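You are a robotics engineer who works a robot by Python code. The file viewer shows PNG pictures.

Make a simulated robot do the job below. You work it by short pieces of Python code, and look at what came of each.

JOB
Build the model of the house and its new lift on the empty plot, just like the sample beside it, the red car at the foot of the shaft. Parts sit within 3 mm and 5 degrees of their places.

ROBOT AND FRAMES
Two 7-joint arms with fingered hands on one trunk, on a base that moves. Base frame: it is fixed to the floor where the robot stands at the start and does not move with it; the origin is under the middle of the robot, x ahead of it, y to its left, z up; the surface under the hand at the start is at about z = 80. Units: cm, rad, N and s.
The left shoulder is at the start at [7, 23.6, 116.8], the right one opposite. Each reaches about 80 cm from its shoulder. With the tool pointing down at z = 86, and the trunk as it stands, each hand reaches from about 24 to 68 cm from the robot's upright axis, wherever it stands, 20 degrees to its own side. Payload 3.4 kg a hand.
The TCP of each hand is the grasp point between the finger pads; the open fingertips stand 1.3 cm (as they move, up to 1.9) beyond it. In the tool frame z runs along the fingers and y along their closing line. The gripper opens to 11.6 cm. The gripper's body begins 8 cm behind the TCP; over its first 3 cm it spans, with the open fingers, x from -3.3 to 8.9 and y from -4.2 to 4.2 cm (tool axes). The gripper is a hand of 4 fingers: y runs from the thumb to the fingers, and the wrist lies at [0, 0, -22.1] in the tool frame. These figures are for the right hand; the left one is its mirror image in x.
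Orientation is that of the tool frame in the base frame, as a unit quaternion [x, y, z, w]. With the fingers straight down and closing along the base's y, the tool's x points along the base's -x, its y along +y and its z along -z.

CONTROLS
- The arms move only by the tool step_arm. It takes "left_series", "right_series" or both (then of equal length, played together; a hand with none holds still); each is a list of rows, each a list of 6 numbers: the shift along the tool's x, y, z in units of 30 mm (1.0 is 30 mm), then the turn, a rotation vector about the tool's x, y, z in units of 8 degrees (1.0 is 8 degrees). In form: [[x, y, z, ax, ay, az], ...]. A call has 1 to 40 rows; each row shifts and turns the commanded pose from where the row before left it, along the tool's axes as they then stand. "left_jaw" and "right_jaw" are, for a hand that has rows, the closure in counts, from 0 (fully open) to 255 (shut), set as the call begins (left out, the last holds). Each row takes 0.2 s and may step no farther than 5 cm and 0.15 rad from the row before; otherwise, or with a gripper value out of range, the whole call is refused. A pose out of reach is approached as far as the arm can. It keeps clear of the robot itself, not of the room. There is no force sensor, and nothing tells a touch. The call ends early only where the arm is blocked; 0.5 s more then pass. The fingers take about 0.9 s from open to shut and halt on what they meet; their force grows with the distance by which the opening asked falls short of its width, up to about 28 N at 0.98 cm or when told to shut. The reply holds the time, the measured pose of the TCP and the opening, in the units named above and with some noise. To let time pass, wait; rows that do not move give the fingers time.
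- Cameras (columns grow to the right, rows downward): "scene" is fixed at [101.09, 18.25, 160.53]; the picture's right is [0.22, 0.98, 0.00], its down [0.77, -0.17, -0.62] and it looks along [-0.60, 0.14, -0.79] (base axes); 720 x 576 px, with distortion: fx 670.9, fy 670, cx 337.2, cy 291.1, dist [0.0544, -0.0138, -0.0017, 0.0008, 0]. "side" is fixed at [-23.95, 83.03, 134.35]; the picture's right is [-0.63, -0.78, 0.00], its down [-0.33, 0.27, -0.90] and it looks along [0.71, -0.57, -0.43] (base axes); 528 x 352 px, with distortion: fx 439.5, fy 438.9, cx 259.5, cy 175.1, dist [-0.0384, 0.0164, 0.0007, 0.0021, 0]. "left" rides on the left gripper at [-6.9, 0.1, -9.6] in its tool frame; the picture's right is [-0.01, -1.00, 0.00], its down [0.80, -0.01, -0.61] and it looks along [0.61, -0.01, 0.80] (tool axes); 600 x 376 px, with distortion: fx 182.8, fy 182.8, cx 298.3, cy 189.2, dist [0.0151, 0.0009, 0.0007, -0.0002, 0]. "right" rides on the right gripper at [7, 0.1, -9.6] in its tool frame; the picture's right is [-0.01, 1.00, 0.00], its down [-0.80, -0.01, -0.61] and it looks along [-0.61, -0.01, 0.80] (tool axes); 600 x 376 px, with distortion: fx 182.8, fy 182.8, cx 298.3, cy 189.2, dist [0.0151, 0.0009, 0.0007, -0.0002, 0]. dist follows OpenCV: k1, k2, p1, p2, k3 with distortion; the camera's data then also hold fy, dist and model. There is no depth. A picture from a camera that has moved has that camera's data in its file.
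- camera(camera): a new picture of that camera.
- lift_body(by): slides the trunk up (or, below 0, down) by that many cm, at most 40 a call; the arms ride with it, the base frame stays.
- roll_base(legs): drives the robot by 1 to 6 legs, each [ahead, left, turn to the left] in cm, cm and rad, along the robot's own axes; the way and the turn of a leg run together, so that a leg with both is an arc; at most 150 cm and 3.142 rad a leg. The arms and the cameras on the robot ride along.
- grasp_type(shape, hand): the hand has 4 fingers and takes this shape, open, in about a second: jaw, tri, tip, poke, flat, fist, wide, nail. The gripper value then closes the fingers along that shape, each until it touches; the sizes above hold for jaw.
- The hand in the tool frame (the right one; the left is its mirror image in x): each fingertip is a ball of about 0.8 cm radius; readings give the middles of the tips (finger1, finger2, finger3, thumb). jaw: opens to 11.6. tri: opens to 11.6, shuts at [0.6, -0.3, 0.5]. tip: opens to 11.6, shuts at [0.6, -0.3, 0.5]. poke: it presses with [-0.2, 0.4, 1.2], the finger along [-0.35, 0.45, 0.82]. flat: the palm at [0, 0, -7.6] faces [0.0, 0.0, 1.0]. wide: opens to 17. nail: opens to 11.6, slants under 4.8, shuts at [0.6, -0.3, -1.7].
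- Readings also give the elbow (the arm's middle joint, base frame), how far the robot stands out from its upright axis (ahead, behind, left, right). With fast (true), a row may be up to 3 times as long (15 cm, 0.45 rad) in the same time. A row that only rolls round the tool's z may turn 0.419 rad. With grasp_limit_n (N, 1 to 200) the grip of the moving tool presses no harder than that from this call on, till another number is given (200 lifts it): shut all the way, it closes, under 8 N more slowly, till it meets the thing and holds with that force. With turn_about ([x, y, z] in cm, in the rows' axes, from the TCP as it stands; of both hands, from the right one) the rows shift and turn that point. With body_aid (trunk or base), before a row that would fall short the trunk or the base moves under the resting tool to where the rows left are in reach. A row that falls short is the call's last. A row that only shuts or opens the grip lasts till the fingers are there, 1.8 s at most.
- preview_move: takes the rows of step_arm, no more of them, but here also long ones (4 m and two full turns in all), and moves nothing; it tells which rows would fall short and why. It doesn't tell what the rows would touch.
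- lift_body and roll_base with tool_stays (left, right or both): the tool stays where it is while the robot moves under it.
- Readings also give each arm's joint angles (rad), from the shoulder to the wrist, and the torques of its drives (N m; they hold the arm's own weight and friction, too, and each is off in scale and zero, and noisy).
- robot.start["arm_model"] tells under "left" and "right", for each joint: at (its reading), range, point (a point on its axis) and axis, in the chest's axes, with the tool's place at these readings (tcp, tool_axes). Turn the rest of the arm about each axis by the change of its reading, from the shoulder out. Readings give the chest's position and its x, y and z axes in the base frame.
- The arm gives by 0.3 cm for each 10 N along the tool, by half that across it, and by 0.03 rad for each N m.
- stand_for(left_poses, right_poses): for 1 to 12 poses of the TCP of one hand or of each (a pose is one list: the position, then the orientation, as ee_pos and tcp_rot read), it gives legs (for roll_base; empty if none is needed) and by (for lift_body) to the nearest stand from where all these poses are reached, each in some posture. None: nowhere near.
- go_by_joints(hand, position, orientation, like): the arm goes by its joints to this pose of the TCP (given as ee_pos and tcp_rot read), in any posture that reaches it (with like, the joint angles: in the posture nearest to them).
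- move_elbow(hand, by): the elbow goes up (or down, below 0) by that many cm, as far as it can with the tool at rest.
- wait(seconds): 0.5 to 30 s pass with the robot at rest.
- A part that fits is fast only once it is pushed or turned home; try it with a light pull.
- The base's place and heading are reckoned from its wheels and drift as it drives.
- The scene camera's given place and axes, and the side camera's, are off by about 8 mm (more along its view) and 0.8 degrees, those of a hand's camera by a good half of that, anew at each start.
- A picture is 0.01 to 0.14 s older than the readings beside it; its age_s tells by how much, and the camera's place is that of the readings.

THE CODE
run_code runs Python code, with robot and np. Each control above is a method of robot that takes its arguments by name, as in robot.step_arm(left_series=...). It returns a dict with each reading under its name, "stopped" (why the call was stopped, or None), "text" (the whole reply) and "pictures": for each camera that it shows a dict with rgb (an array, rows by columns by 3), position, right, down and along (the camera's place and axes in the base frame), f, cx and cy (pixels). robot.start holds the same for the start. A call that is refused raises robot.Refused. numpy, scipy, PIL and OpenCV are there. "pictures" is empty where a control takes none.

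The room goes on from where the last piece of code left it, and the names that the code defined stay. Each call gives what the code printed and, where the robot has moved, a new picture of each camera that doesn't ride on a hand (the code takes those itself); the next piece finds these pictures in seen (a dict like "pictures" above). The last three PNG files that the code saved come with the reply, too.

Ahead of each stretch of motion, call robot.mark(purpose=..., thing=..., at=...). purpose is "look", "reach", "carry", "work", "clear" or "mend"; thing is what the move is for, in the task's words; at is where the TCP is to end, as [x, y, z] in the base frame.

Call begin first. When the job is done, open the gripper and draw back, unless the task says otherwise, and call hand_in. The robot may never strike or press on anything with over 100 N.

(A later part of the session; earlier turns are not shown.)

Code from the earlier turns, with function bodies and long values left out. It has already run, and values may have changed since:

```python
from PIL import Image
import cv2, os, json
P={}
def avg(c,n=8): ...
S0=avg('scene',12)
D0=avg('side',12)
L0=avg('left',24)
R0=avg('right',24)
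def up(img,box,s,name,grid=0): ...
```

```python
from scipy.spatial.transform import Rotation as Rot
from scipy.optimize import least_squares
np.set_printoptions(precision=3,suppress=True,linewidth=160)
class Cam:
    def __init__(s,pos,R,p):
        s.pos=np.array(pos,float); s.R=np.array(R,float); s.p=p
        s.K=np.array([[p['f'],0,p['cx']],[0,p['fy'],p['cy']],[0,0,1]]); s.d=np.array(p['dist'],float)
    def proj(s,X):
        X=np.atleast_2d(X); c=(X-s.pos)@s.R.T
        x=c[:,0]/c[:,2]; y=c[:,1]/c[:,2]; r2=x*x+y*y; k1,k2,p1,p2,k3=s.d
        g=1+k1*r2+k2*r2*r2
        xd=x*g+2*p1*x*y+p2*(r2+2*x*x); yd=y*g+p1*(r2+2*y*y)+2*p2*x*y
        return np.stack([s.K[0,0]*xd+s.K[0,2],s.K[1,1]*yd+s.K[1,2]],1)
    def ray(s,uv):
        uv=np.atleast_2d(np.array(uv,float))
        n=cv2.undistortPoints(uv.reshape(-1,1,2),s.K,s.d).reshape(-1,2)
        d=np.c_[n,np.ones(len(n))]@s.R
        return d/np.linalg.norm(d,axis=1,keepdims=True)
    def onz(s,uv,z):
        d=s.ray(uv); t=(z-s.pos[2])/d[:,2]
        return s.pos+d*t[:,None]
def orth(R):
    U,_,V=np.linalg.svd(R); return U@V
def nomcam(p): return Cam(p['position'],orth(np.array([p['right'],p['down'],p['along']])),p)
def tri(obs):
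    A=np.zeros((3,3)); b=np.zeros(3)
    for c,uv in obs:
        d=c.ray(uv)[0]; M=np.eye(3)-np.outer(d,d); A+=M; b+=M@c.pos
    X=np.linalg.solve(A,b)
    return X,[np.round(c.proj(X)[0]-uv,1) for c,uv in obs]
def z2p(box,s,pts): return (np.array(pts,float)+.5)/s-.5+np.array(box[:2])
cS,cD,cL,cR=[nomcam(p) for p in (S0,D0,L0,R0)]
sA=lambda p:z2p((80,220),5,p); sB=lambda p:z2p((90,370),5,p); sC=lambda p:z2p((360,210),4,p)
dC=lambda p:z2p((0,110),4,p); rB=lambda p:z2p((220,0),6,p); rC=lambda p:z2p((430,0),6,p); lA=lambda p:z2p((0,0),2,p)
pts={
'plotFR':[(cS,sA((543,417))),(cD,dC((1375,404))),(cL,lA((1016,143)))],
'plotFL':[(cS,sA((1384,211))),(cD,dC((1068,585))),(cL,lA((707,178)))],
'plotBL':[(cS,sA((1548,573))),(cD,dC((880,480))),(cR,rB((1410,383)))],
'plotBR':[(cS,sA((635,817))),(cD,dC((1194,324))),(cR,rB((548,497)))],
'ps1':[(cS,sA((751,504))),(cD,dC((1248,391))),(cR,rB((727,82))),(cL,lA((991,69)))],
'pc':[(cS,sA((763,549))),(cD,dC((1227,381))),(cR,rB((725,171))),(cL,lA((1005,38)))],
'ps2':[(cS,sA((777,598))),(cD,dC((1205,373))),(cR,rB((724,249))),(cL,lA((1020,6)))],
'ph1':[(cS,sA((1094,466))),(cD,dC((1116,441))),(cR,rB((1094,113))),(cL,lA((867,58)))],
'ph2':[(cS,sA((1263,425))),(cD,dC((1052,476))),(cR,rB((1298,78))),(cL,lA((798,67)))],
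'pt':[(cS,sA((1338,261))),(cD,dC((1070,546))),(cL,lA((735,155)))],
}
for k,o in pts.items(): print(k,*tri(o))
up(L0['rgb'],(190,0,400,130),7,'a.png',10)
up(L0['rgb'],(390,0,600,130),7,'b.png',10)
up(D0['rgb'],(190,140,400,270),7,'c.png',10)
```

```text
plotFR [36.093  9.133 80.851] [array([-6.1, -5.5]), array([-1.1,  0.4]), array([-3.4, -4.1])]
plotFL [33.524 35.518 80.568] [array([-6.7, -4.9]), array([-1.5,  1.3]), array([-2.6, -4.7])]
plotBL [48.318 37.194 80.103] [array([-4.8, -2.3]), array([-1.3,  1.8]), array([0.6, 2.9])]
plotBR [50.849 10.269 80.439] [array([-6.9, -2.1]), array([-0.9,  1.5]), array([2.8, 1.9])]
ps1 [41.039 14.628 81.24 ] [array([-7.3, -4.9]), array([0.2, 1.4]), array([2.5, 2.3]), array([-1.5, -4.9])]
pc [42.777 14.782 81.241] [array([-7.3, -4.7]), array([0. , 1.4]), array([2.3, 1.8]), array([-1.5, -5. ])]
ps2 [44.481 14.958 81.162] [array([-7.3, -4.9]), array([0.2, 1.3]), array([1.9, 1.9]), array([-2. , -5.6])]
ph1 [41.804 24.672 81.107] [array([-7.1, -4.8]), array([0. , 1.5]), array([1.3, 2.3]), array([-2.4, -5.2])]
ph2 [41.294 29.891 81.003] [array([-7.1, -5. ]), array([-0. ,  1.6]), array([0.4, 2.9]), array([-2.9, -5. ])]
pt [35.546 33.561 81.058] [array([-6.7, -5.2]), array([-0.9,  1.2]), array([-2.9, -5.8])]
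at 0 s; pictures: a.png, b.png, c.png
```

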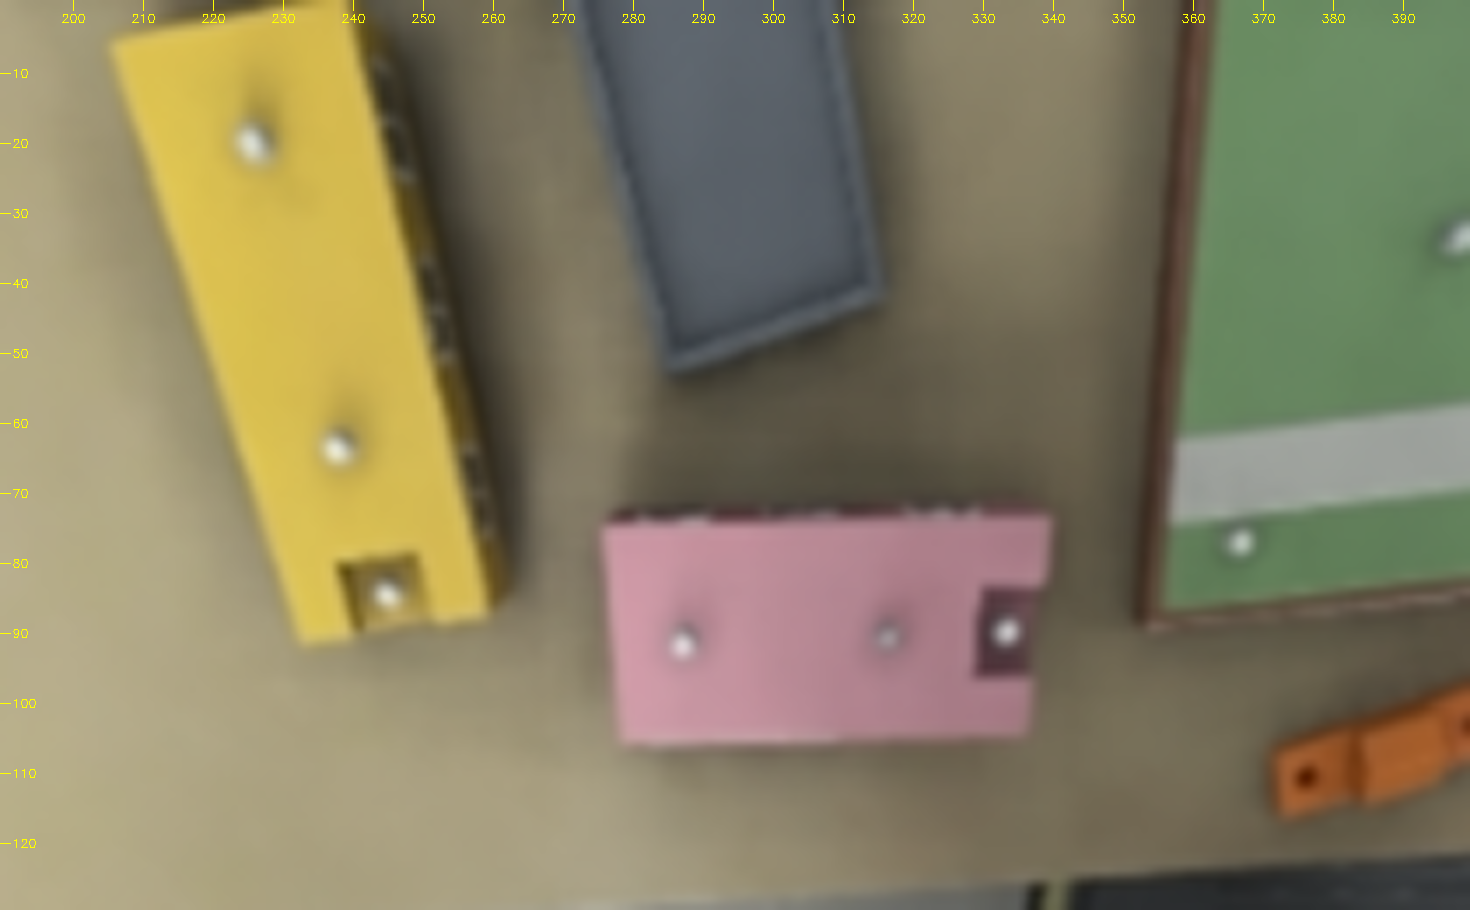

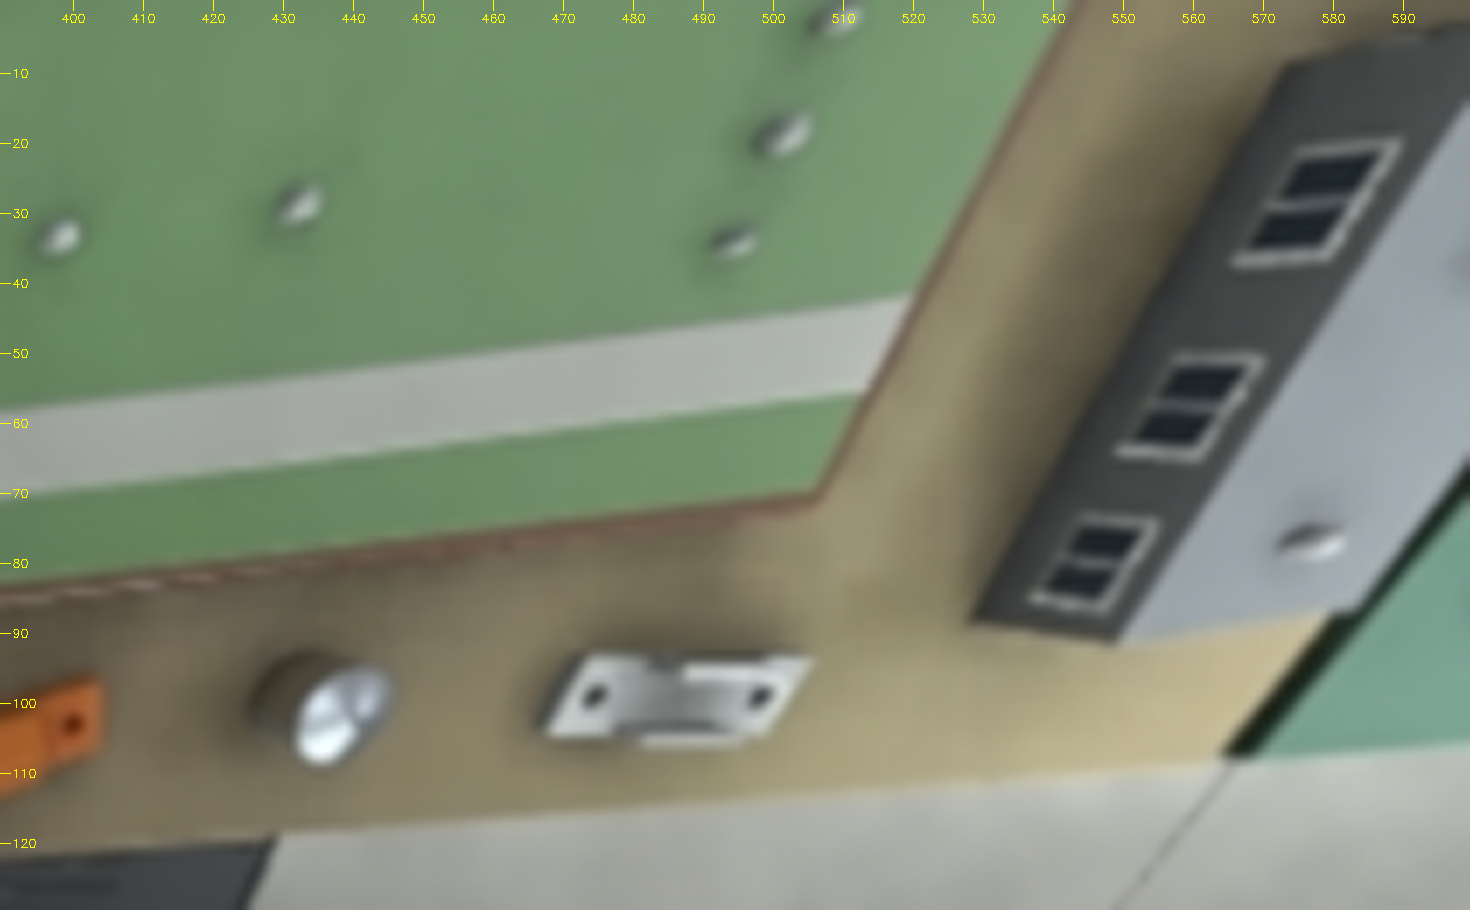

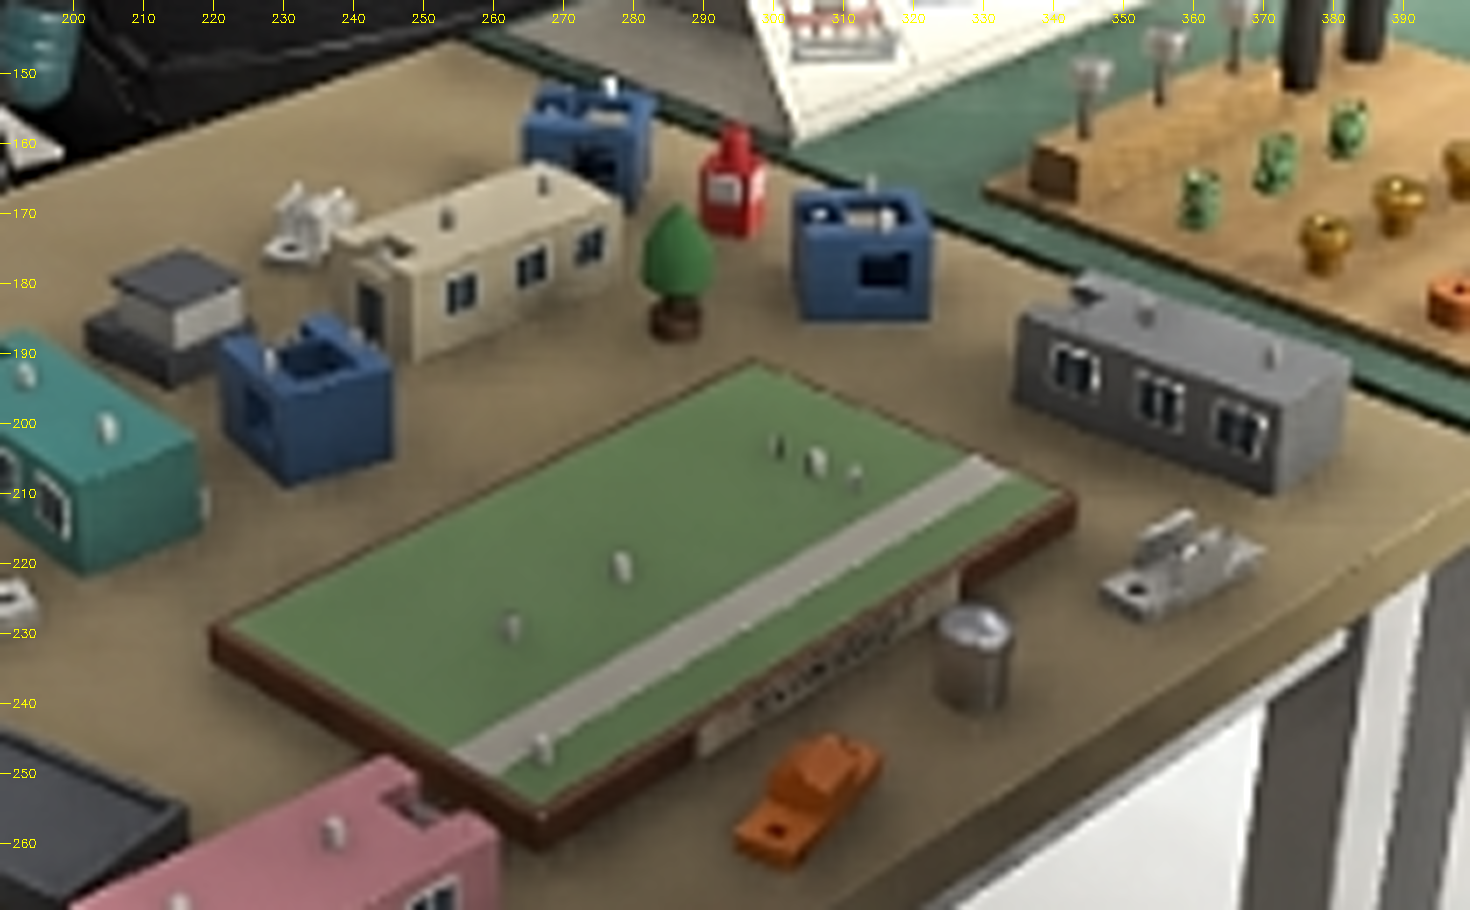

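```python
lA7=lambda p:z2p((190,0),7,p); lB7=lambda p:z2p((390,0),7,p); dD=lambda p:z2p((190,140),7,p); dE=lambda p:z2p((15,115),8,p)
def Rz(a): 
    c,s=np.cos(a),np.sin(a); return np.array([[c,-s,0],[s,c,0],[0,0,1.]])
def toolpose(r,h): return np.array(r[h+'_ee_pos'],float), Rot.from_quat(r[h+'_tcp_rot']).as_matrix()
# hand mounts (nominal) in tool frame
mounts={}
for h in ['left','right']:
    ps=[];Rs=[]
    for i in range(12):
        r=robot.camera(camera=h); p=r['pictures'][h]
        if i==0: print(r.keys()); print(r['text'])
        c=nomcam(p); ps.append(c.pos); Rs.append(c.R)
    print(h,np.mean(ps,0),np.std(ps,0),np.std(Rs,0).max())
```

```text
dict_keys(['stopped', 'text', 'taken', 'pictures'])
taken
left [ 38.78  45.46 120.11] [0. 0. 0.] 2.220446049250313e-16
dict_keys(['stopped', 'text', 'taken', 'pictures'])
taken
right [ 45.23   7.22 122.64] [0. 0. 0.] 2.220446049250313e-16
at 0 s; pictures: none, as the robot has not moved
```

```python
st=robot.start
for h,p in (('left',L0),('right',R0)):
    t,R=toolpose(st,h); c=nomcam(p)
    print(st[h+'_ee_pos'],st[h+'_tcp_rot'],R.T@(c.pos-t)); print(c.R@R)
DIM=dict(zt=79.3,PW=15,PL=26.5,PH=1.2,W=5,L=11,H=4,p1=-1.8,p2=3.4,pn=-4.7,hp=.6,hn=-.1,SW=5,SL=5,sp=1.9,spy=-.6,sn=1.7,
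         q1=2.3,qs=-7.7,qx=0.,tx=-6,ty=11.5,hps=.5)
def feat(typ,name,d):
    if typ in('st','sh','pl'):
        w,l,h={'st':(d['W'],d['L'],d['H']),'sh':(d['SW'],d['SL'],d['H']),'pl':(d['PW'],d['PL'],d['PH'])}[typ]
        if name[0] in 'TB' and len(name)==3:
            return np.array([w/2*(1 if name[1]=='+' else -1),l/2*(1 if name[2]=='+' else -1),h if name[0]=='T' else 0])
    if typ=='st':
        return np.array({'far':(0,d['p2'],h+d['hp']),'mid':(0,d['p1'],h+d['hp']),'n':(0,d['pn'],h+d['hn'])}[name])
    if typ=='sh':
        return np.array({'p+':(d['sp'],d['spy'],h+d['hps']),'p-':(-d['sp'],d['spy'],h+d['hps']),'n':(0,d['sn'],h+d['hn'])}[name])
    if typ=='pl':
        return np.array({'p+':(d['qx']+d['sp'],d['qs'],h+d['hps']),'p-':(d['qx']-d['sp'],d['qs'],h+d['hps']),'pc':(d['qx'],d['qs'],h+d['hp']),
            'mid':(d['qx'],d['q1'],h+d['hp']),'far':(d['qx'],d['q1']+d['p2']-d['p1'],h+d['hp']),'tree':(d['tx'],d['ty'],h+d['hp'])}[name])
OBJ={'plot':['pl',42.2,23,.1],'grey':['st',37,0,1.6],'cream':['st',63,10,3.2],'pink':['st',32,43,0],'yellow':['st',40,53,-1.3],'teal':['st',58,32,1.6],
     'sa':['sh',52,0,-.3],'sb':['sh',66,0,-.6],'sc':['sh',56,23,-1.7],'sd':['sh',48,52,2.9]}
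CL=[]
def add(view,f,obj,**kw):
    for k,v in kw.items():
        k=k.replace('P','+').replace('M','-'); CL.append((view,obj,k,f(v)))
add('S',sA,'plot',TMM=(543,417),TMP=(1384,211),TPP=(1548,573),TPM=(635,817),BPM=(640,843),BPP=(1545,602),pM=(751,504),pc=(763,549),pP=(777,598),mid=(1094,466),far=(1263,425),tree=(1338,261))
add('S',sA,'grey',TMP=(106,381),TPP=(274,338),TPM=(348,619),TMM=(165,668),BPM=(370,691),BMM=(197,743),far=(194,393),mid=(226,528),n=(251,628))
add('S',sB,'cream',TPP=(501,398),TPM=(935,304),TMM=(971,484),TMP=(521,582),BMM=(976,543),far=(586,463),mid=(796,413),n=(923,402))
add('S',sC,'pink',TMM=(57,120),TMP=(320,73),TPP=(360,164),TPM=(86,211),BPM=(86,270),BPP=(350,222),far=(294,117),mid=(168,140),n=(91,167))
add('S',sC,'yellow',TPM=(420,116),TMM=(530,84),TMP=(671,282),TPP=(548,318),BPP=(537,377),BPM=(406,176),far=(589,255),mid=(522,159),n=(481,119))
add('S',sC,'teal',TMP=(41,662),TPP=(186,633),TPM=(283,923),TMM=(129,955),BMM=(124,1002),BPM=(274,973),far=(128,685),mid=(174,821),n=(199,921))
add('S',sB,'sa',TPP=(258,307),TPM=(95,238),TMP=(357,160),TMM=(203,95),BMP=(386,232),BPP=(287,374),pM=(243,125),pP=(162,235),n=(286,228))
add('S',sB,'sb',TMM=(308,613),TMP=(453,742),TPP=(301,901),TPM=(157,765),BMP=(479,798),BPP=(333,951),pM=(340,669),pP=(221,787),n=(355,803))
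add('S',sB,'sc',TPM=(1094,80),TMM=(1263,71),TMP=(1279,238),TPP=(1099,248),BPP=(1105,313),BMP=(1275,303),pP=(1114,128),pM=(1248,123),n=(1186,220))
add('S',sC,'sd',TPP=(565,376),TPM=(697,361),TMM=(740,461),TMP=(603,477),BMP=(585,534),BPP=(548,433),pP=(655,368),pM=(688,446),n=(604,428))
add('R',rB,'plot',TPP=(1410,383),TPM=(548,497),pM=(727,82),pc=(725,171),pP=(724,249),mid=(1094,113),far=(1298,78))
add('R',rB,'grey',TMM=(139,266),TPM=(316,231),mid=(171,42),n=(216,208))
add('R',rB,'cream',TPP=(476,824),TPM=(770,814),TMM=(756,935),TMP=(480,946),far=(529,888),mid=(664,887))
add('R',rB,'sa',pM=(288,566),pP=(235,662),n=(323,653),TPM=(184,634),TPP=(311,723))
add('R',rB,'sb',pM=(376,980),pP=(314,1028),n=(384,1032),TPP=(359,1076))
add('R',rB,'sc',pP=(944,717),pM=(1043,728),n=(959,781),TMM=(1076,672))
add('R',rB,'teal',far=(1264,711),mid=(1203,854),n=(1162,921),TPP=(1350,647),TMP=(1196,652),TPM=(1222,940))
add('R',rC,'sd',pP=(953,363),pM=(826,508),n=(774,433),TPM=(1005,344),TMP=(684,522),BMP=(567,503),BPP=(688,339))
add('L',lA7,'yellow',far=(251,141),mid=(337,448),n=(387,595),TMP=(110,44),TMM=(301,645),TPM=(490,618))
add('L',lA7,'pink',far=(682,645),mid=(887,637),n=(1007,631),TPP=(602,526),TPM=(1053,515),TMM=(1029,735),TMP=(621,743))
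add('L',lA7,'plot',TMP=(1146,630),tree=(1241,542))
add('L',lB7,'plot',TMM=(821,503),far=(65,236),mid=(306,204),pM=(741,241),pc=(795,132))
add('L',lB7,'grey',BPP=(970,622),TPP=(1117,645),far=(1328,541),BPM=(1284,65))
add('D',dD,'plot',TPP=(208,626),TPM=(755,357),TMM=(1078,497),TMP=(540,818),BMP=(540,851),BPP=(210,660),pP=(777,442),pc=(817,459),pM=(855,474),mid=(622,562),far=(511,623),tree=(542,744))
add('D',dD,'grey',far=(1272,352),mid=(1146,311),TPP=(1280,405),BPP=(1273,494),TMP=(1352,362),BPM=(1014,400),TPM=(1018,314))
add('D',dD,'cream',far=(543,180),mid=(447,214),TPM=(414,272),BPM=(414,362))
add('D',dD,'sc',TMM=(286,392),BMM=(287,488),BPM=(393,457),pM=(270,358),pP=(356,333))
add('D',dD,'teal',far=(108,424),mid=(26,371),BPP=(84,577),TPP=(83,482))
add('D',dC,'pink',far=(862,637),mid=(951,593),TMP=(862,680),BMP=(865,752),TPP=(800,637),TMM=(1046,594))
add('D',dC,'yellow',far=(601,616),mid=(667,663),n=(710,710),TMM=(680,735),BMM=(686,803),TMP=(535,633))
NOM={'S':cS,'D':cD,'L':cL,'R':cR}
def adj(c,e): # e: dpos(3, base), drot(3, camera frame)
    return Cam(c.pos+e[:3],Rot.from_rotvec(e[3:]).as_matrix()@c.R,c.p)
dk=list(DIM); ok=list(OBJ); vk=list(NOM)
def unpack(x):
    d=dict(zip(dk,x[:len(dk)])); i=len(dk)
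    o={k:x[i+3*j:i+3*j+3] for j,k in enumerate(ok)}; i+=3*len(ok)
    e={k:x[i+6*j:i+6*j+6] for j,k in enumerate(vk)}
    return d,o,e
def res(x,ret=False):
    d,o,e=unpack(x); cams={k:adj(NOM[k],e[k]) for k in vk}; r=[]
    for v,ob,n,uv in CL:
        X=Rz(o[ob][2])@feat(OBJ[ob][0],n,d)+[o[ob][0],o[ob][1],d['zt']]
        r.append((cams[v].proj(X)[0]-uv)/0.4)
    if ret: return r
    for k in vk:
        s=(.6,.009) if k in 'SD' else (.3,.005)
        r.append(e[k][:3]/s[0]); r.append(e[k][3:]/s[1])
    return np.concatenate(r)
x0=np.r_[[DIM[k] for k in dk],np.concatenate([OBJ[k][1:] for k in ok]),np.zeros(24)]
sol=least_squares(res,x0); sol=least_squares(res,sol.x,loss='soft_l1',f_scale=2)
d,o,e=unpack(sol.x); print({k:round(v,2) for k,v in d.items()})
for k in o: print(k,o[k][:2],np.degrees(o[k][2]).round(1))
for k in e: print(k,e[k][:3],np.degrees(e[k][3:]))
rr=np.array(res(sol.x,True))*.4; print(np.sqrt((rr**2).mean()))
for c,r in zip(CL,rr):
    if np.abs(r).max()>.9: print(c[:3],r)
```

```text
[31.75, 45.32, 110.45] [-0.001, 1.0, 0.0, -0.001] [-7.011  0.126 -9.674]
[[-0.007 -1.    -0.001]
 [ 0.795 -0.005 -0.607]
 [ 0.607 -0.005  0.795]]
[52.11, 7.11, 113.03] [0.0, 1.0, -0.001, 0.0] [ 6.88   0.091 -9.61 ]
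[[-0.009  1.    -0.002]
 [-0.796 -0.008 -0.606]
 [-0.606 -0.004  0.796]]
{'zt': np.float64(79.28), 'PW': np.float64(14.77), 'PL': np.float64(26.86), 'PH': np.float64(1.46), 'W': np.float64(4.98), 'L': np.float64(10.97), 'H': np.float64(3.62), 'p1': np.float64(-1.59), 'p2': np.float64(3.62), 'pn': np.float64(-4.71), 'hp': np.float64(0.58), 'hn': np.float64(-0.27), 'SW': np.float64(4.56), 'SL': np.float64(4.97), 'sp': np.float64(1.77), 'spy': np.float64(-0.65), 'sn': np.float64(1.67), 'q1': np.float64(1.87), 'qs': np.float64(-8.13), 'qx': np.float64(-0.01), 'tx': np.float64(-5.48), 'ty': np.float64(11.29), 'hps': np.float64(0.59)}
plot [41.731 22.436] 5.9
grey [38.673 -0.589] 99.1
cream [63.244 12.829] 181.6
pink [33.137 43.821] 1.5
yellow [38.57  55.645] -81.7
teal [60.489 34.459] 91.2
sa [53.87   0.725] -36.3
sb [68.937  2.22 ] -50.6
sc [57.794 25.264] -98.1
sd [49.517 55.82 ] 176.6
S [ 0.005 -0.582  0.516] [-0.512  0.556  0.74 ]
D [ 0.34  -0.084 -0.611] [-0.122 -0.404 -0.18 ]
L [ 0.008  0.137 -0.139] [-0.503 -0.039 -0.071]
R [-0.092  0.018  0.158] [ 0.189 -0.056  0.126]
0.31844325844389904
('S', 'grey', 'T--') [-0.126  0.936]
('S', 'yellow', 'T++') [ 1.038 -0.159]
('R', 'grey', 'T+-') [-0.84  -1.047]
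('D', 'pink', 'T-+') [-0.126  2.25 ]
at 0 s; pictures: none, as the robot has not moved
```

```python
CAM={k:adj(NOM[k],e[k]) for k in vk}; IMG={'S':S0['rgb'],'D':D0['rgb'],'L':L0['rgb'],'R':R0['rgb']}
zt=d['zt']
rough={'b1':sA((532,322)),'tank':sA((860,268)),'orange':sA((1120,198)),'tree':sB((553,280)),'car':sB((225,548)),'b2':sB((872,820)),'cap':sB((1248,555)),'b3':sC((326,657)),'b4':sC((318,1080)),'roof':sC((365,402)),'se':sC((915,420))}
RP={k:CAM['S'].onz(v,zt+1)[0] for k,v in rough.items()}
for k,v in RP.items(): print(k,v)
def tile(img,c,half,size=480,grid=5,label=''):
    x0=int(round(c[0]))-half; y0=int(round(c[1]))-half
    pad=cv2.copyMakeBorder(img,200,200,200,200,cv2.BORDER_CONSTANT)
    s=size//(2*half)
    im=cv2.resize(pad[y0+200:y0+200+2*half,x0+200:x0+200+2*half],None,fx=s,fy=s,interpolation=cv2.INTER_CUBIC)
    out=np.zeros((size,size,3),np.uint8); out[:im.shape[0],:im.shape[1]]=im
    cv2.putText(out,label,(4,14),0,.5,(255,255,0),1)
    return out,(x0,y0,s)
def sheet(items,name,cols=3,size=480):
    T=[];meta=[]
    for (img,c,half,label) in items:
        t,m=tile(img,c,half,size,label=label); T.append(t); meta.append(m)
    while len(T)%cols: T.append(np.zeros_like(T[0]))
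    Image.fromarray(np.vstack([np.hstack(T[i:i+cols]) for i in range(0,len(T),cols)])).save(name)
    def f(p):
        i=int(p[1]//size)*cols+int(p[0]//size); x0,y0,s=meta[i]
        return z2p((x0,y0),s,(p[0]%size,p[1]%size))
    return f
def it(k,v,half,dz=0): return (IMG[v],CAM[v].proj(RP[k]+[0,0,dz])[0],half,k+' '+v)
fA=sheet([it('b1','S',30),it('b1','D',20),it('b1','L',24),it('b3','S',30),it('b3','D',20),it('b3','R',20),it('orange','S',30),it('orange','D',20),it('orange','L',24)],'a.png')
fB=sheet([it('car','S',20),it('car','D',12),it('car','R',12),it('cap','S',30),it('cap','D',20),it('cap','R',20),it('tree','S',20),it('tree','D',15,1),it('tree','R',12)],'b.png')
fC=sheet([it('tank','S',20),it('tank','D',12),it('tank','L',15),it('roof','S',48),it('roof','D',34),it('roof','R',60),it('b2','S',30),it('b4','S',30),it('se','D',24)],'c.png')
```

```text
b1 [31.656  8.233 80.278]
tank [31.529 18.455 80.278]
orange [30.297 26.979 80.278]
tree [56.494  8.469 80.278]
car [62.221 -0.091 80.278]
b2 [72.288 14.809 80.278]
cap [67.712 24.921 80.278]
b3 [55.35  42.12  80.278]
b4 [70.114 37.216 80.278]
roof [44.906 46.908 80.278]
se [49.866 66.581 80.278]
at 0 s; pictures: a.png, b.png, c.png
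```

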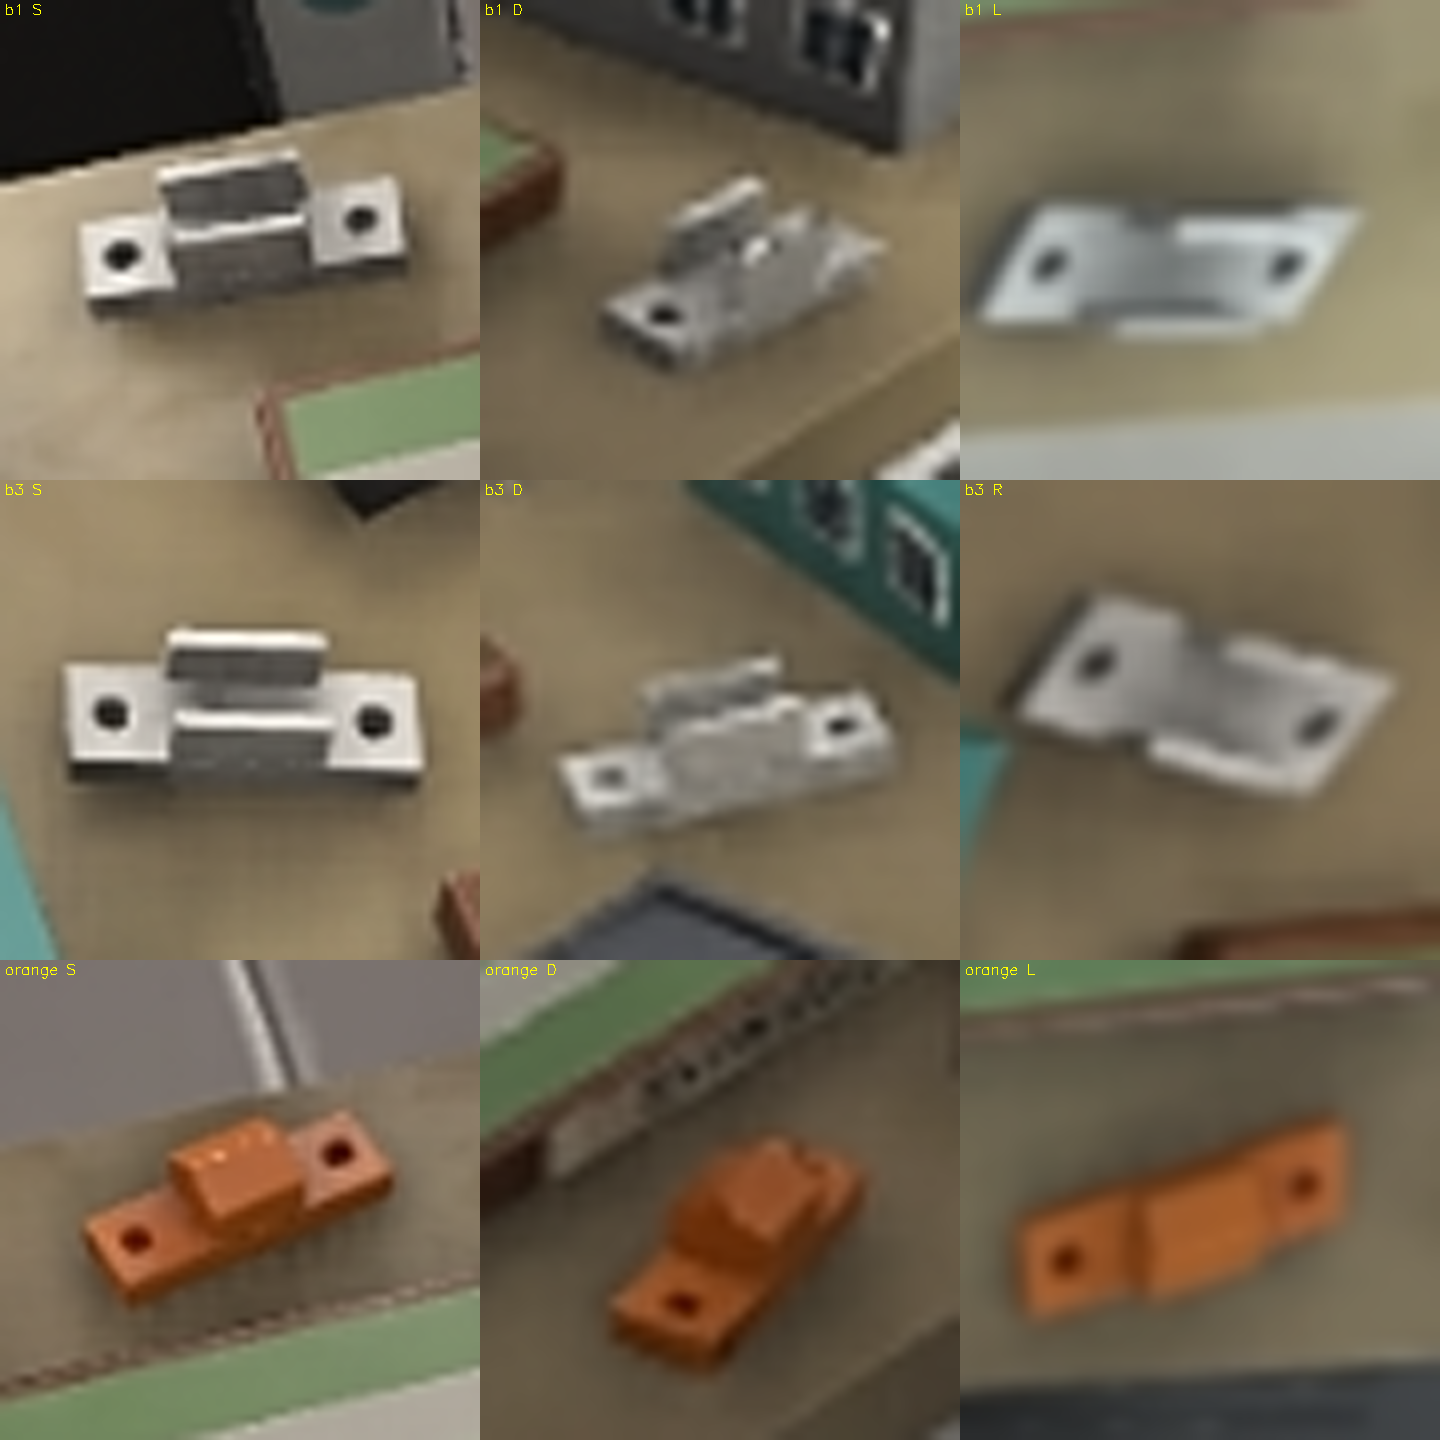

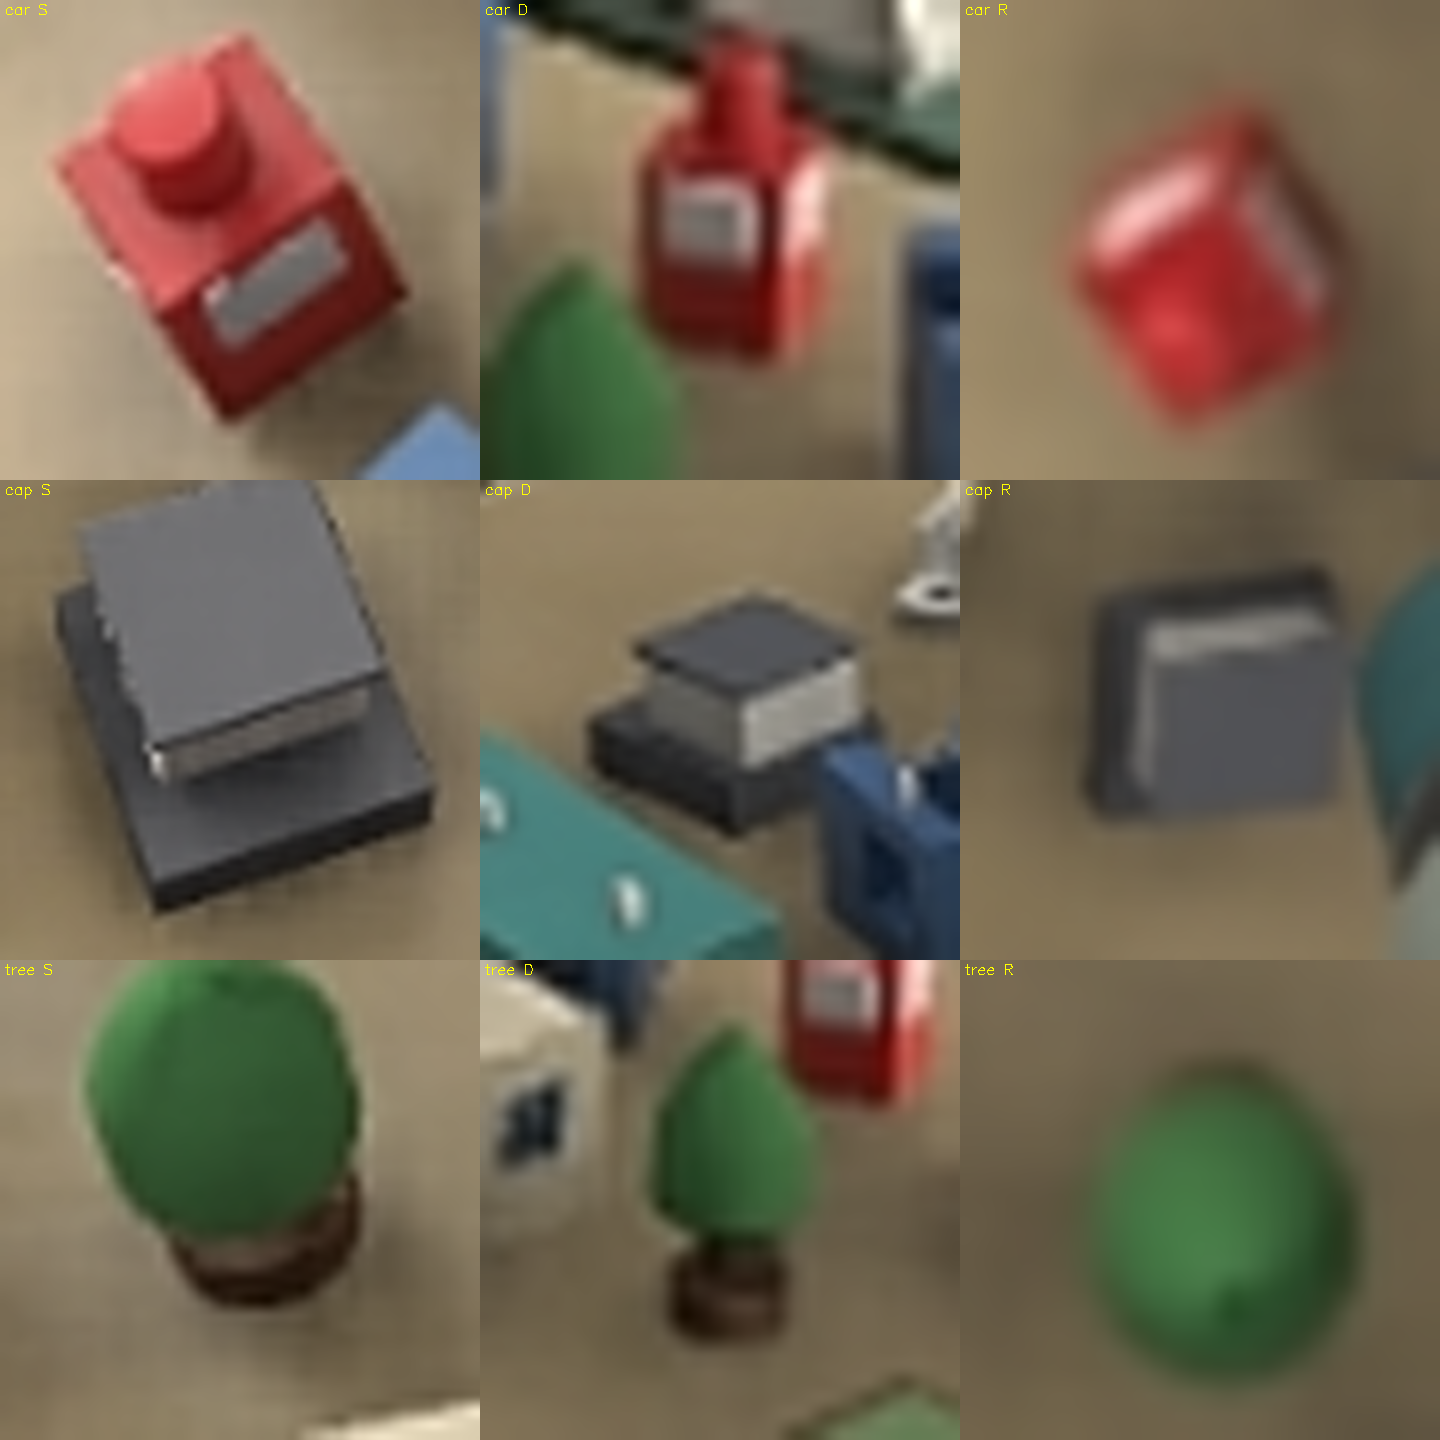

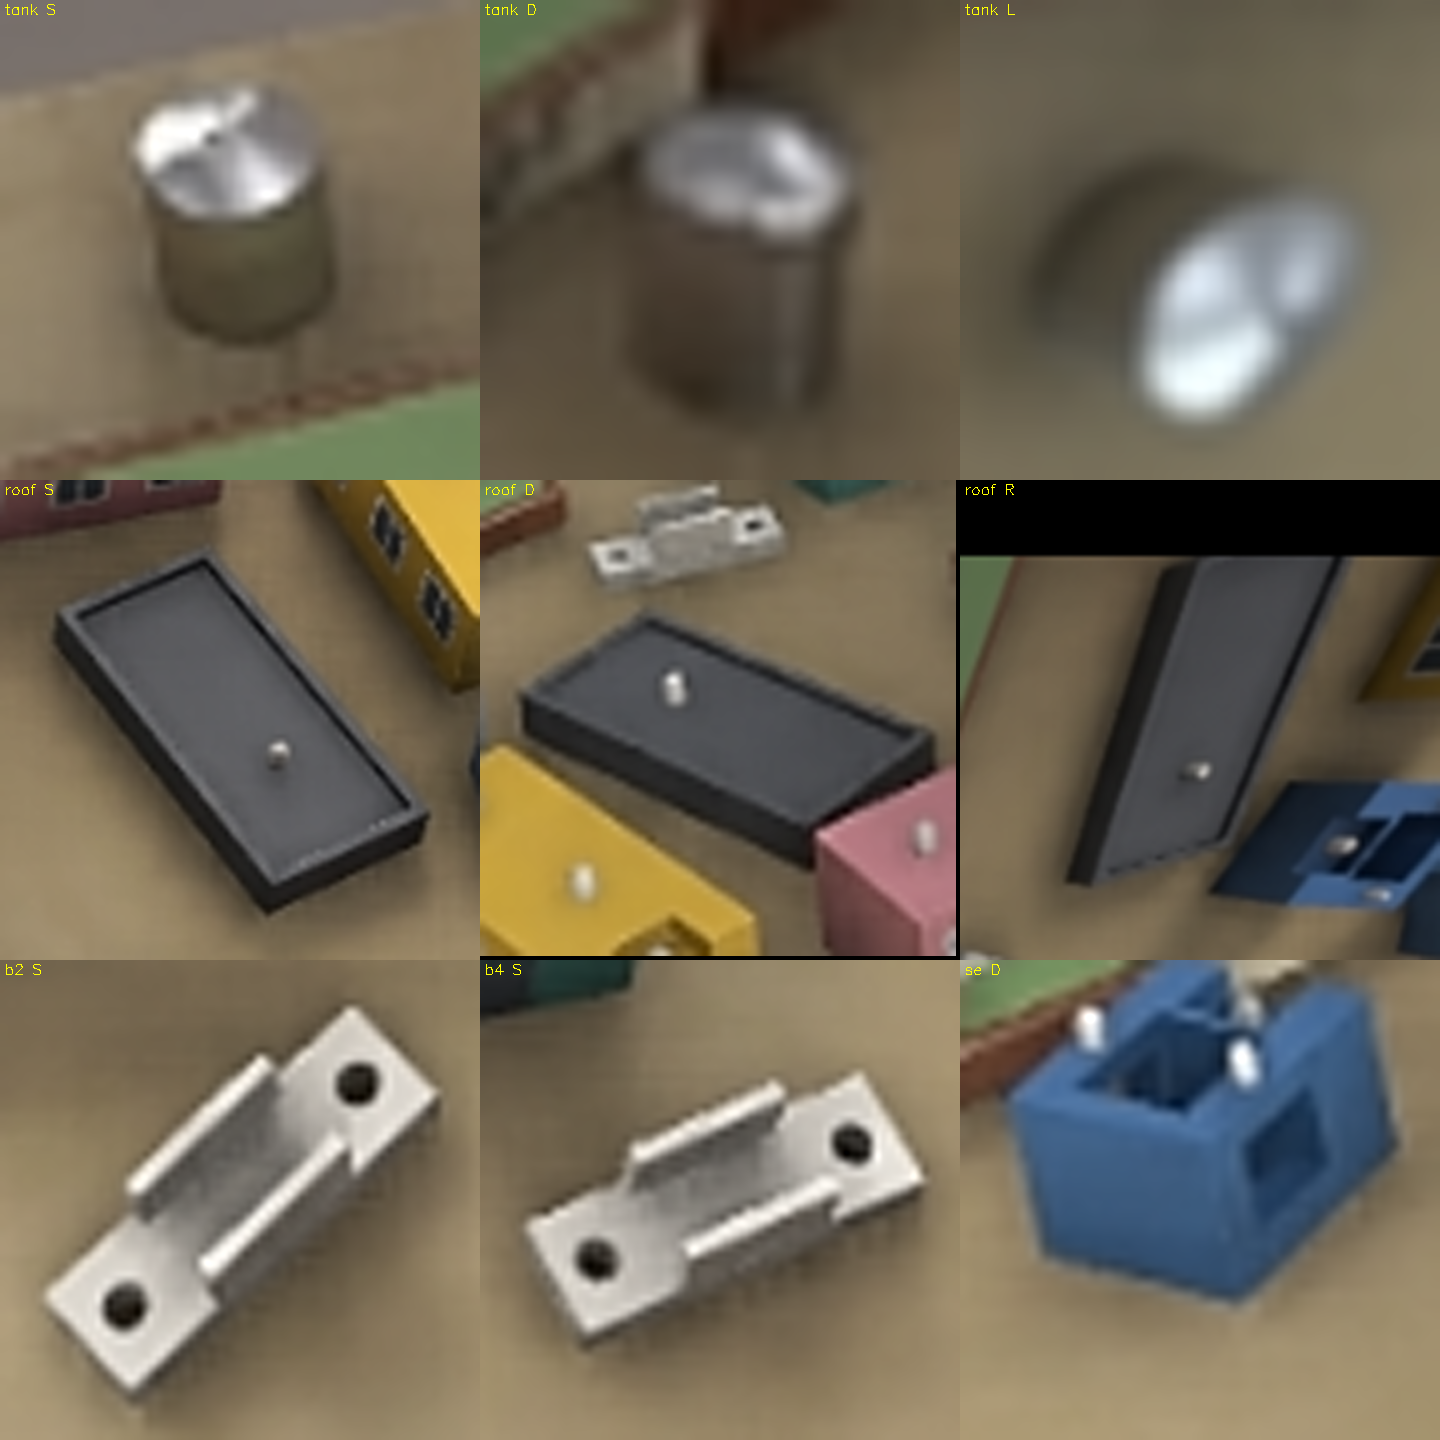

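```python
g=lambda im:(255*(im/255.)**0.6).astype(np.uint8)
up(g(D0['rgb']),(128,170,528,352),4,'a.png',20)
up(g(L0['rgb']),(280,90,600,290),5,'b.png',20)
up(g(S0['rgb']),(0,0,300,320),4,'c.png',20)
for uv in [(76,293),(631,179),(89,575),(500,575),(719,523)]: print(uv,CAM['S'].onz(uv,zt))
print([ (n,CAM['S'].onz(sC(p),zt+1.46)[0]) for n,p in dict(FR=(424,738),BR=(615,1140),BL=(1394,930)).items()])
print([ (n,CAM['S'].onz(sC(p),zt+1.46)[0]) for n,p in dict(shFR=(587,845),shBR=(651,964),shBL=(790,926),hBR=(882,904),hBL=(1184,830)).items()])
print([m for m in dir(robot) if not m.startswith('_')])
```

```text
(76, 293) [[29.192 -8.55  79.278]]
(631, 179) [[22.717 87.383 79.278]]
(89, 575) [[72.357 -5.568 79.278]]
(500, 575) [[82.118 40.877 79.278]]
(719, 523) [[81.494 68.685 79.278]]
[('FR', array([59.365, 44.272, 80.738])), ('BR', array([73.927, 45.422, 80.738])), ('BL', array([72.191, 72.215, 80.738]))]
[('shFR', array([64.288, 48.219, 80.738])), ('shBR', array([68.688, 48.685, 80.738])), ('shBL', array([68.324, 53.548, 80.738])), ('hBR', array([68.181, 56.761, 80.738])), ('hBL', array([67.626, 67.529, 80.738]))]
['Refused', 'start']
at 0 s; pictures: a.png, b.png, c.png
```

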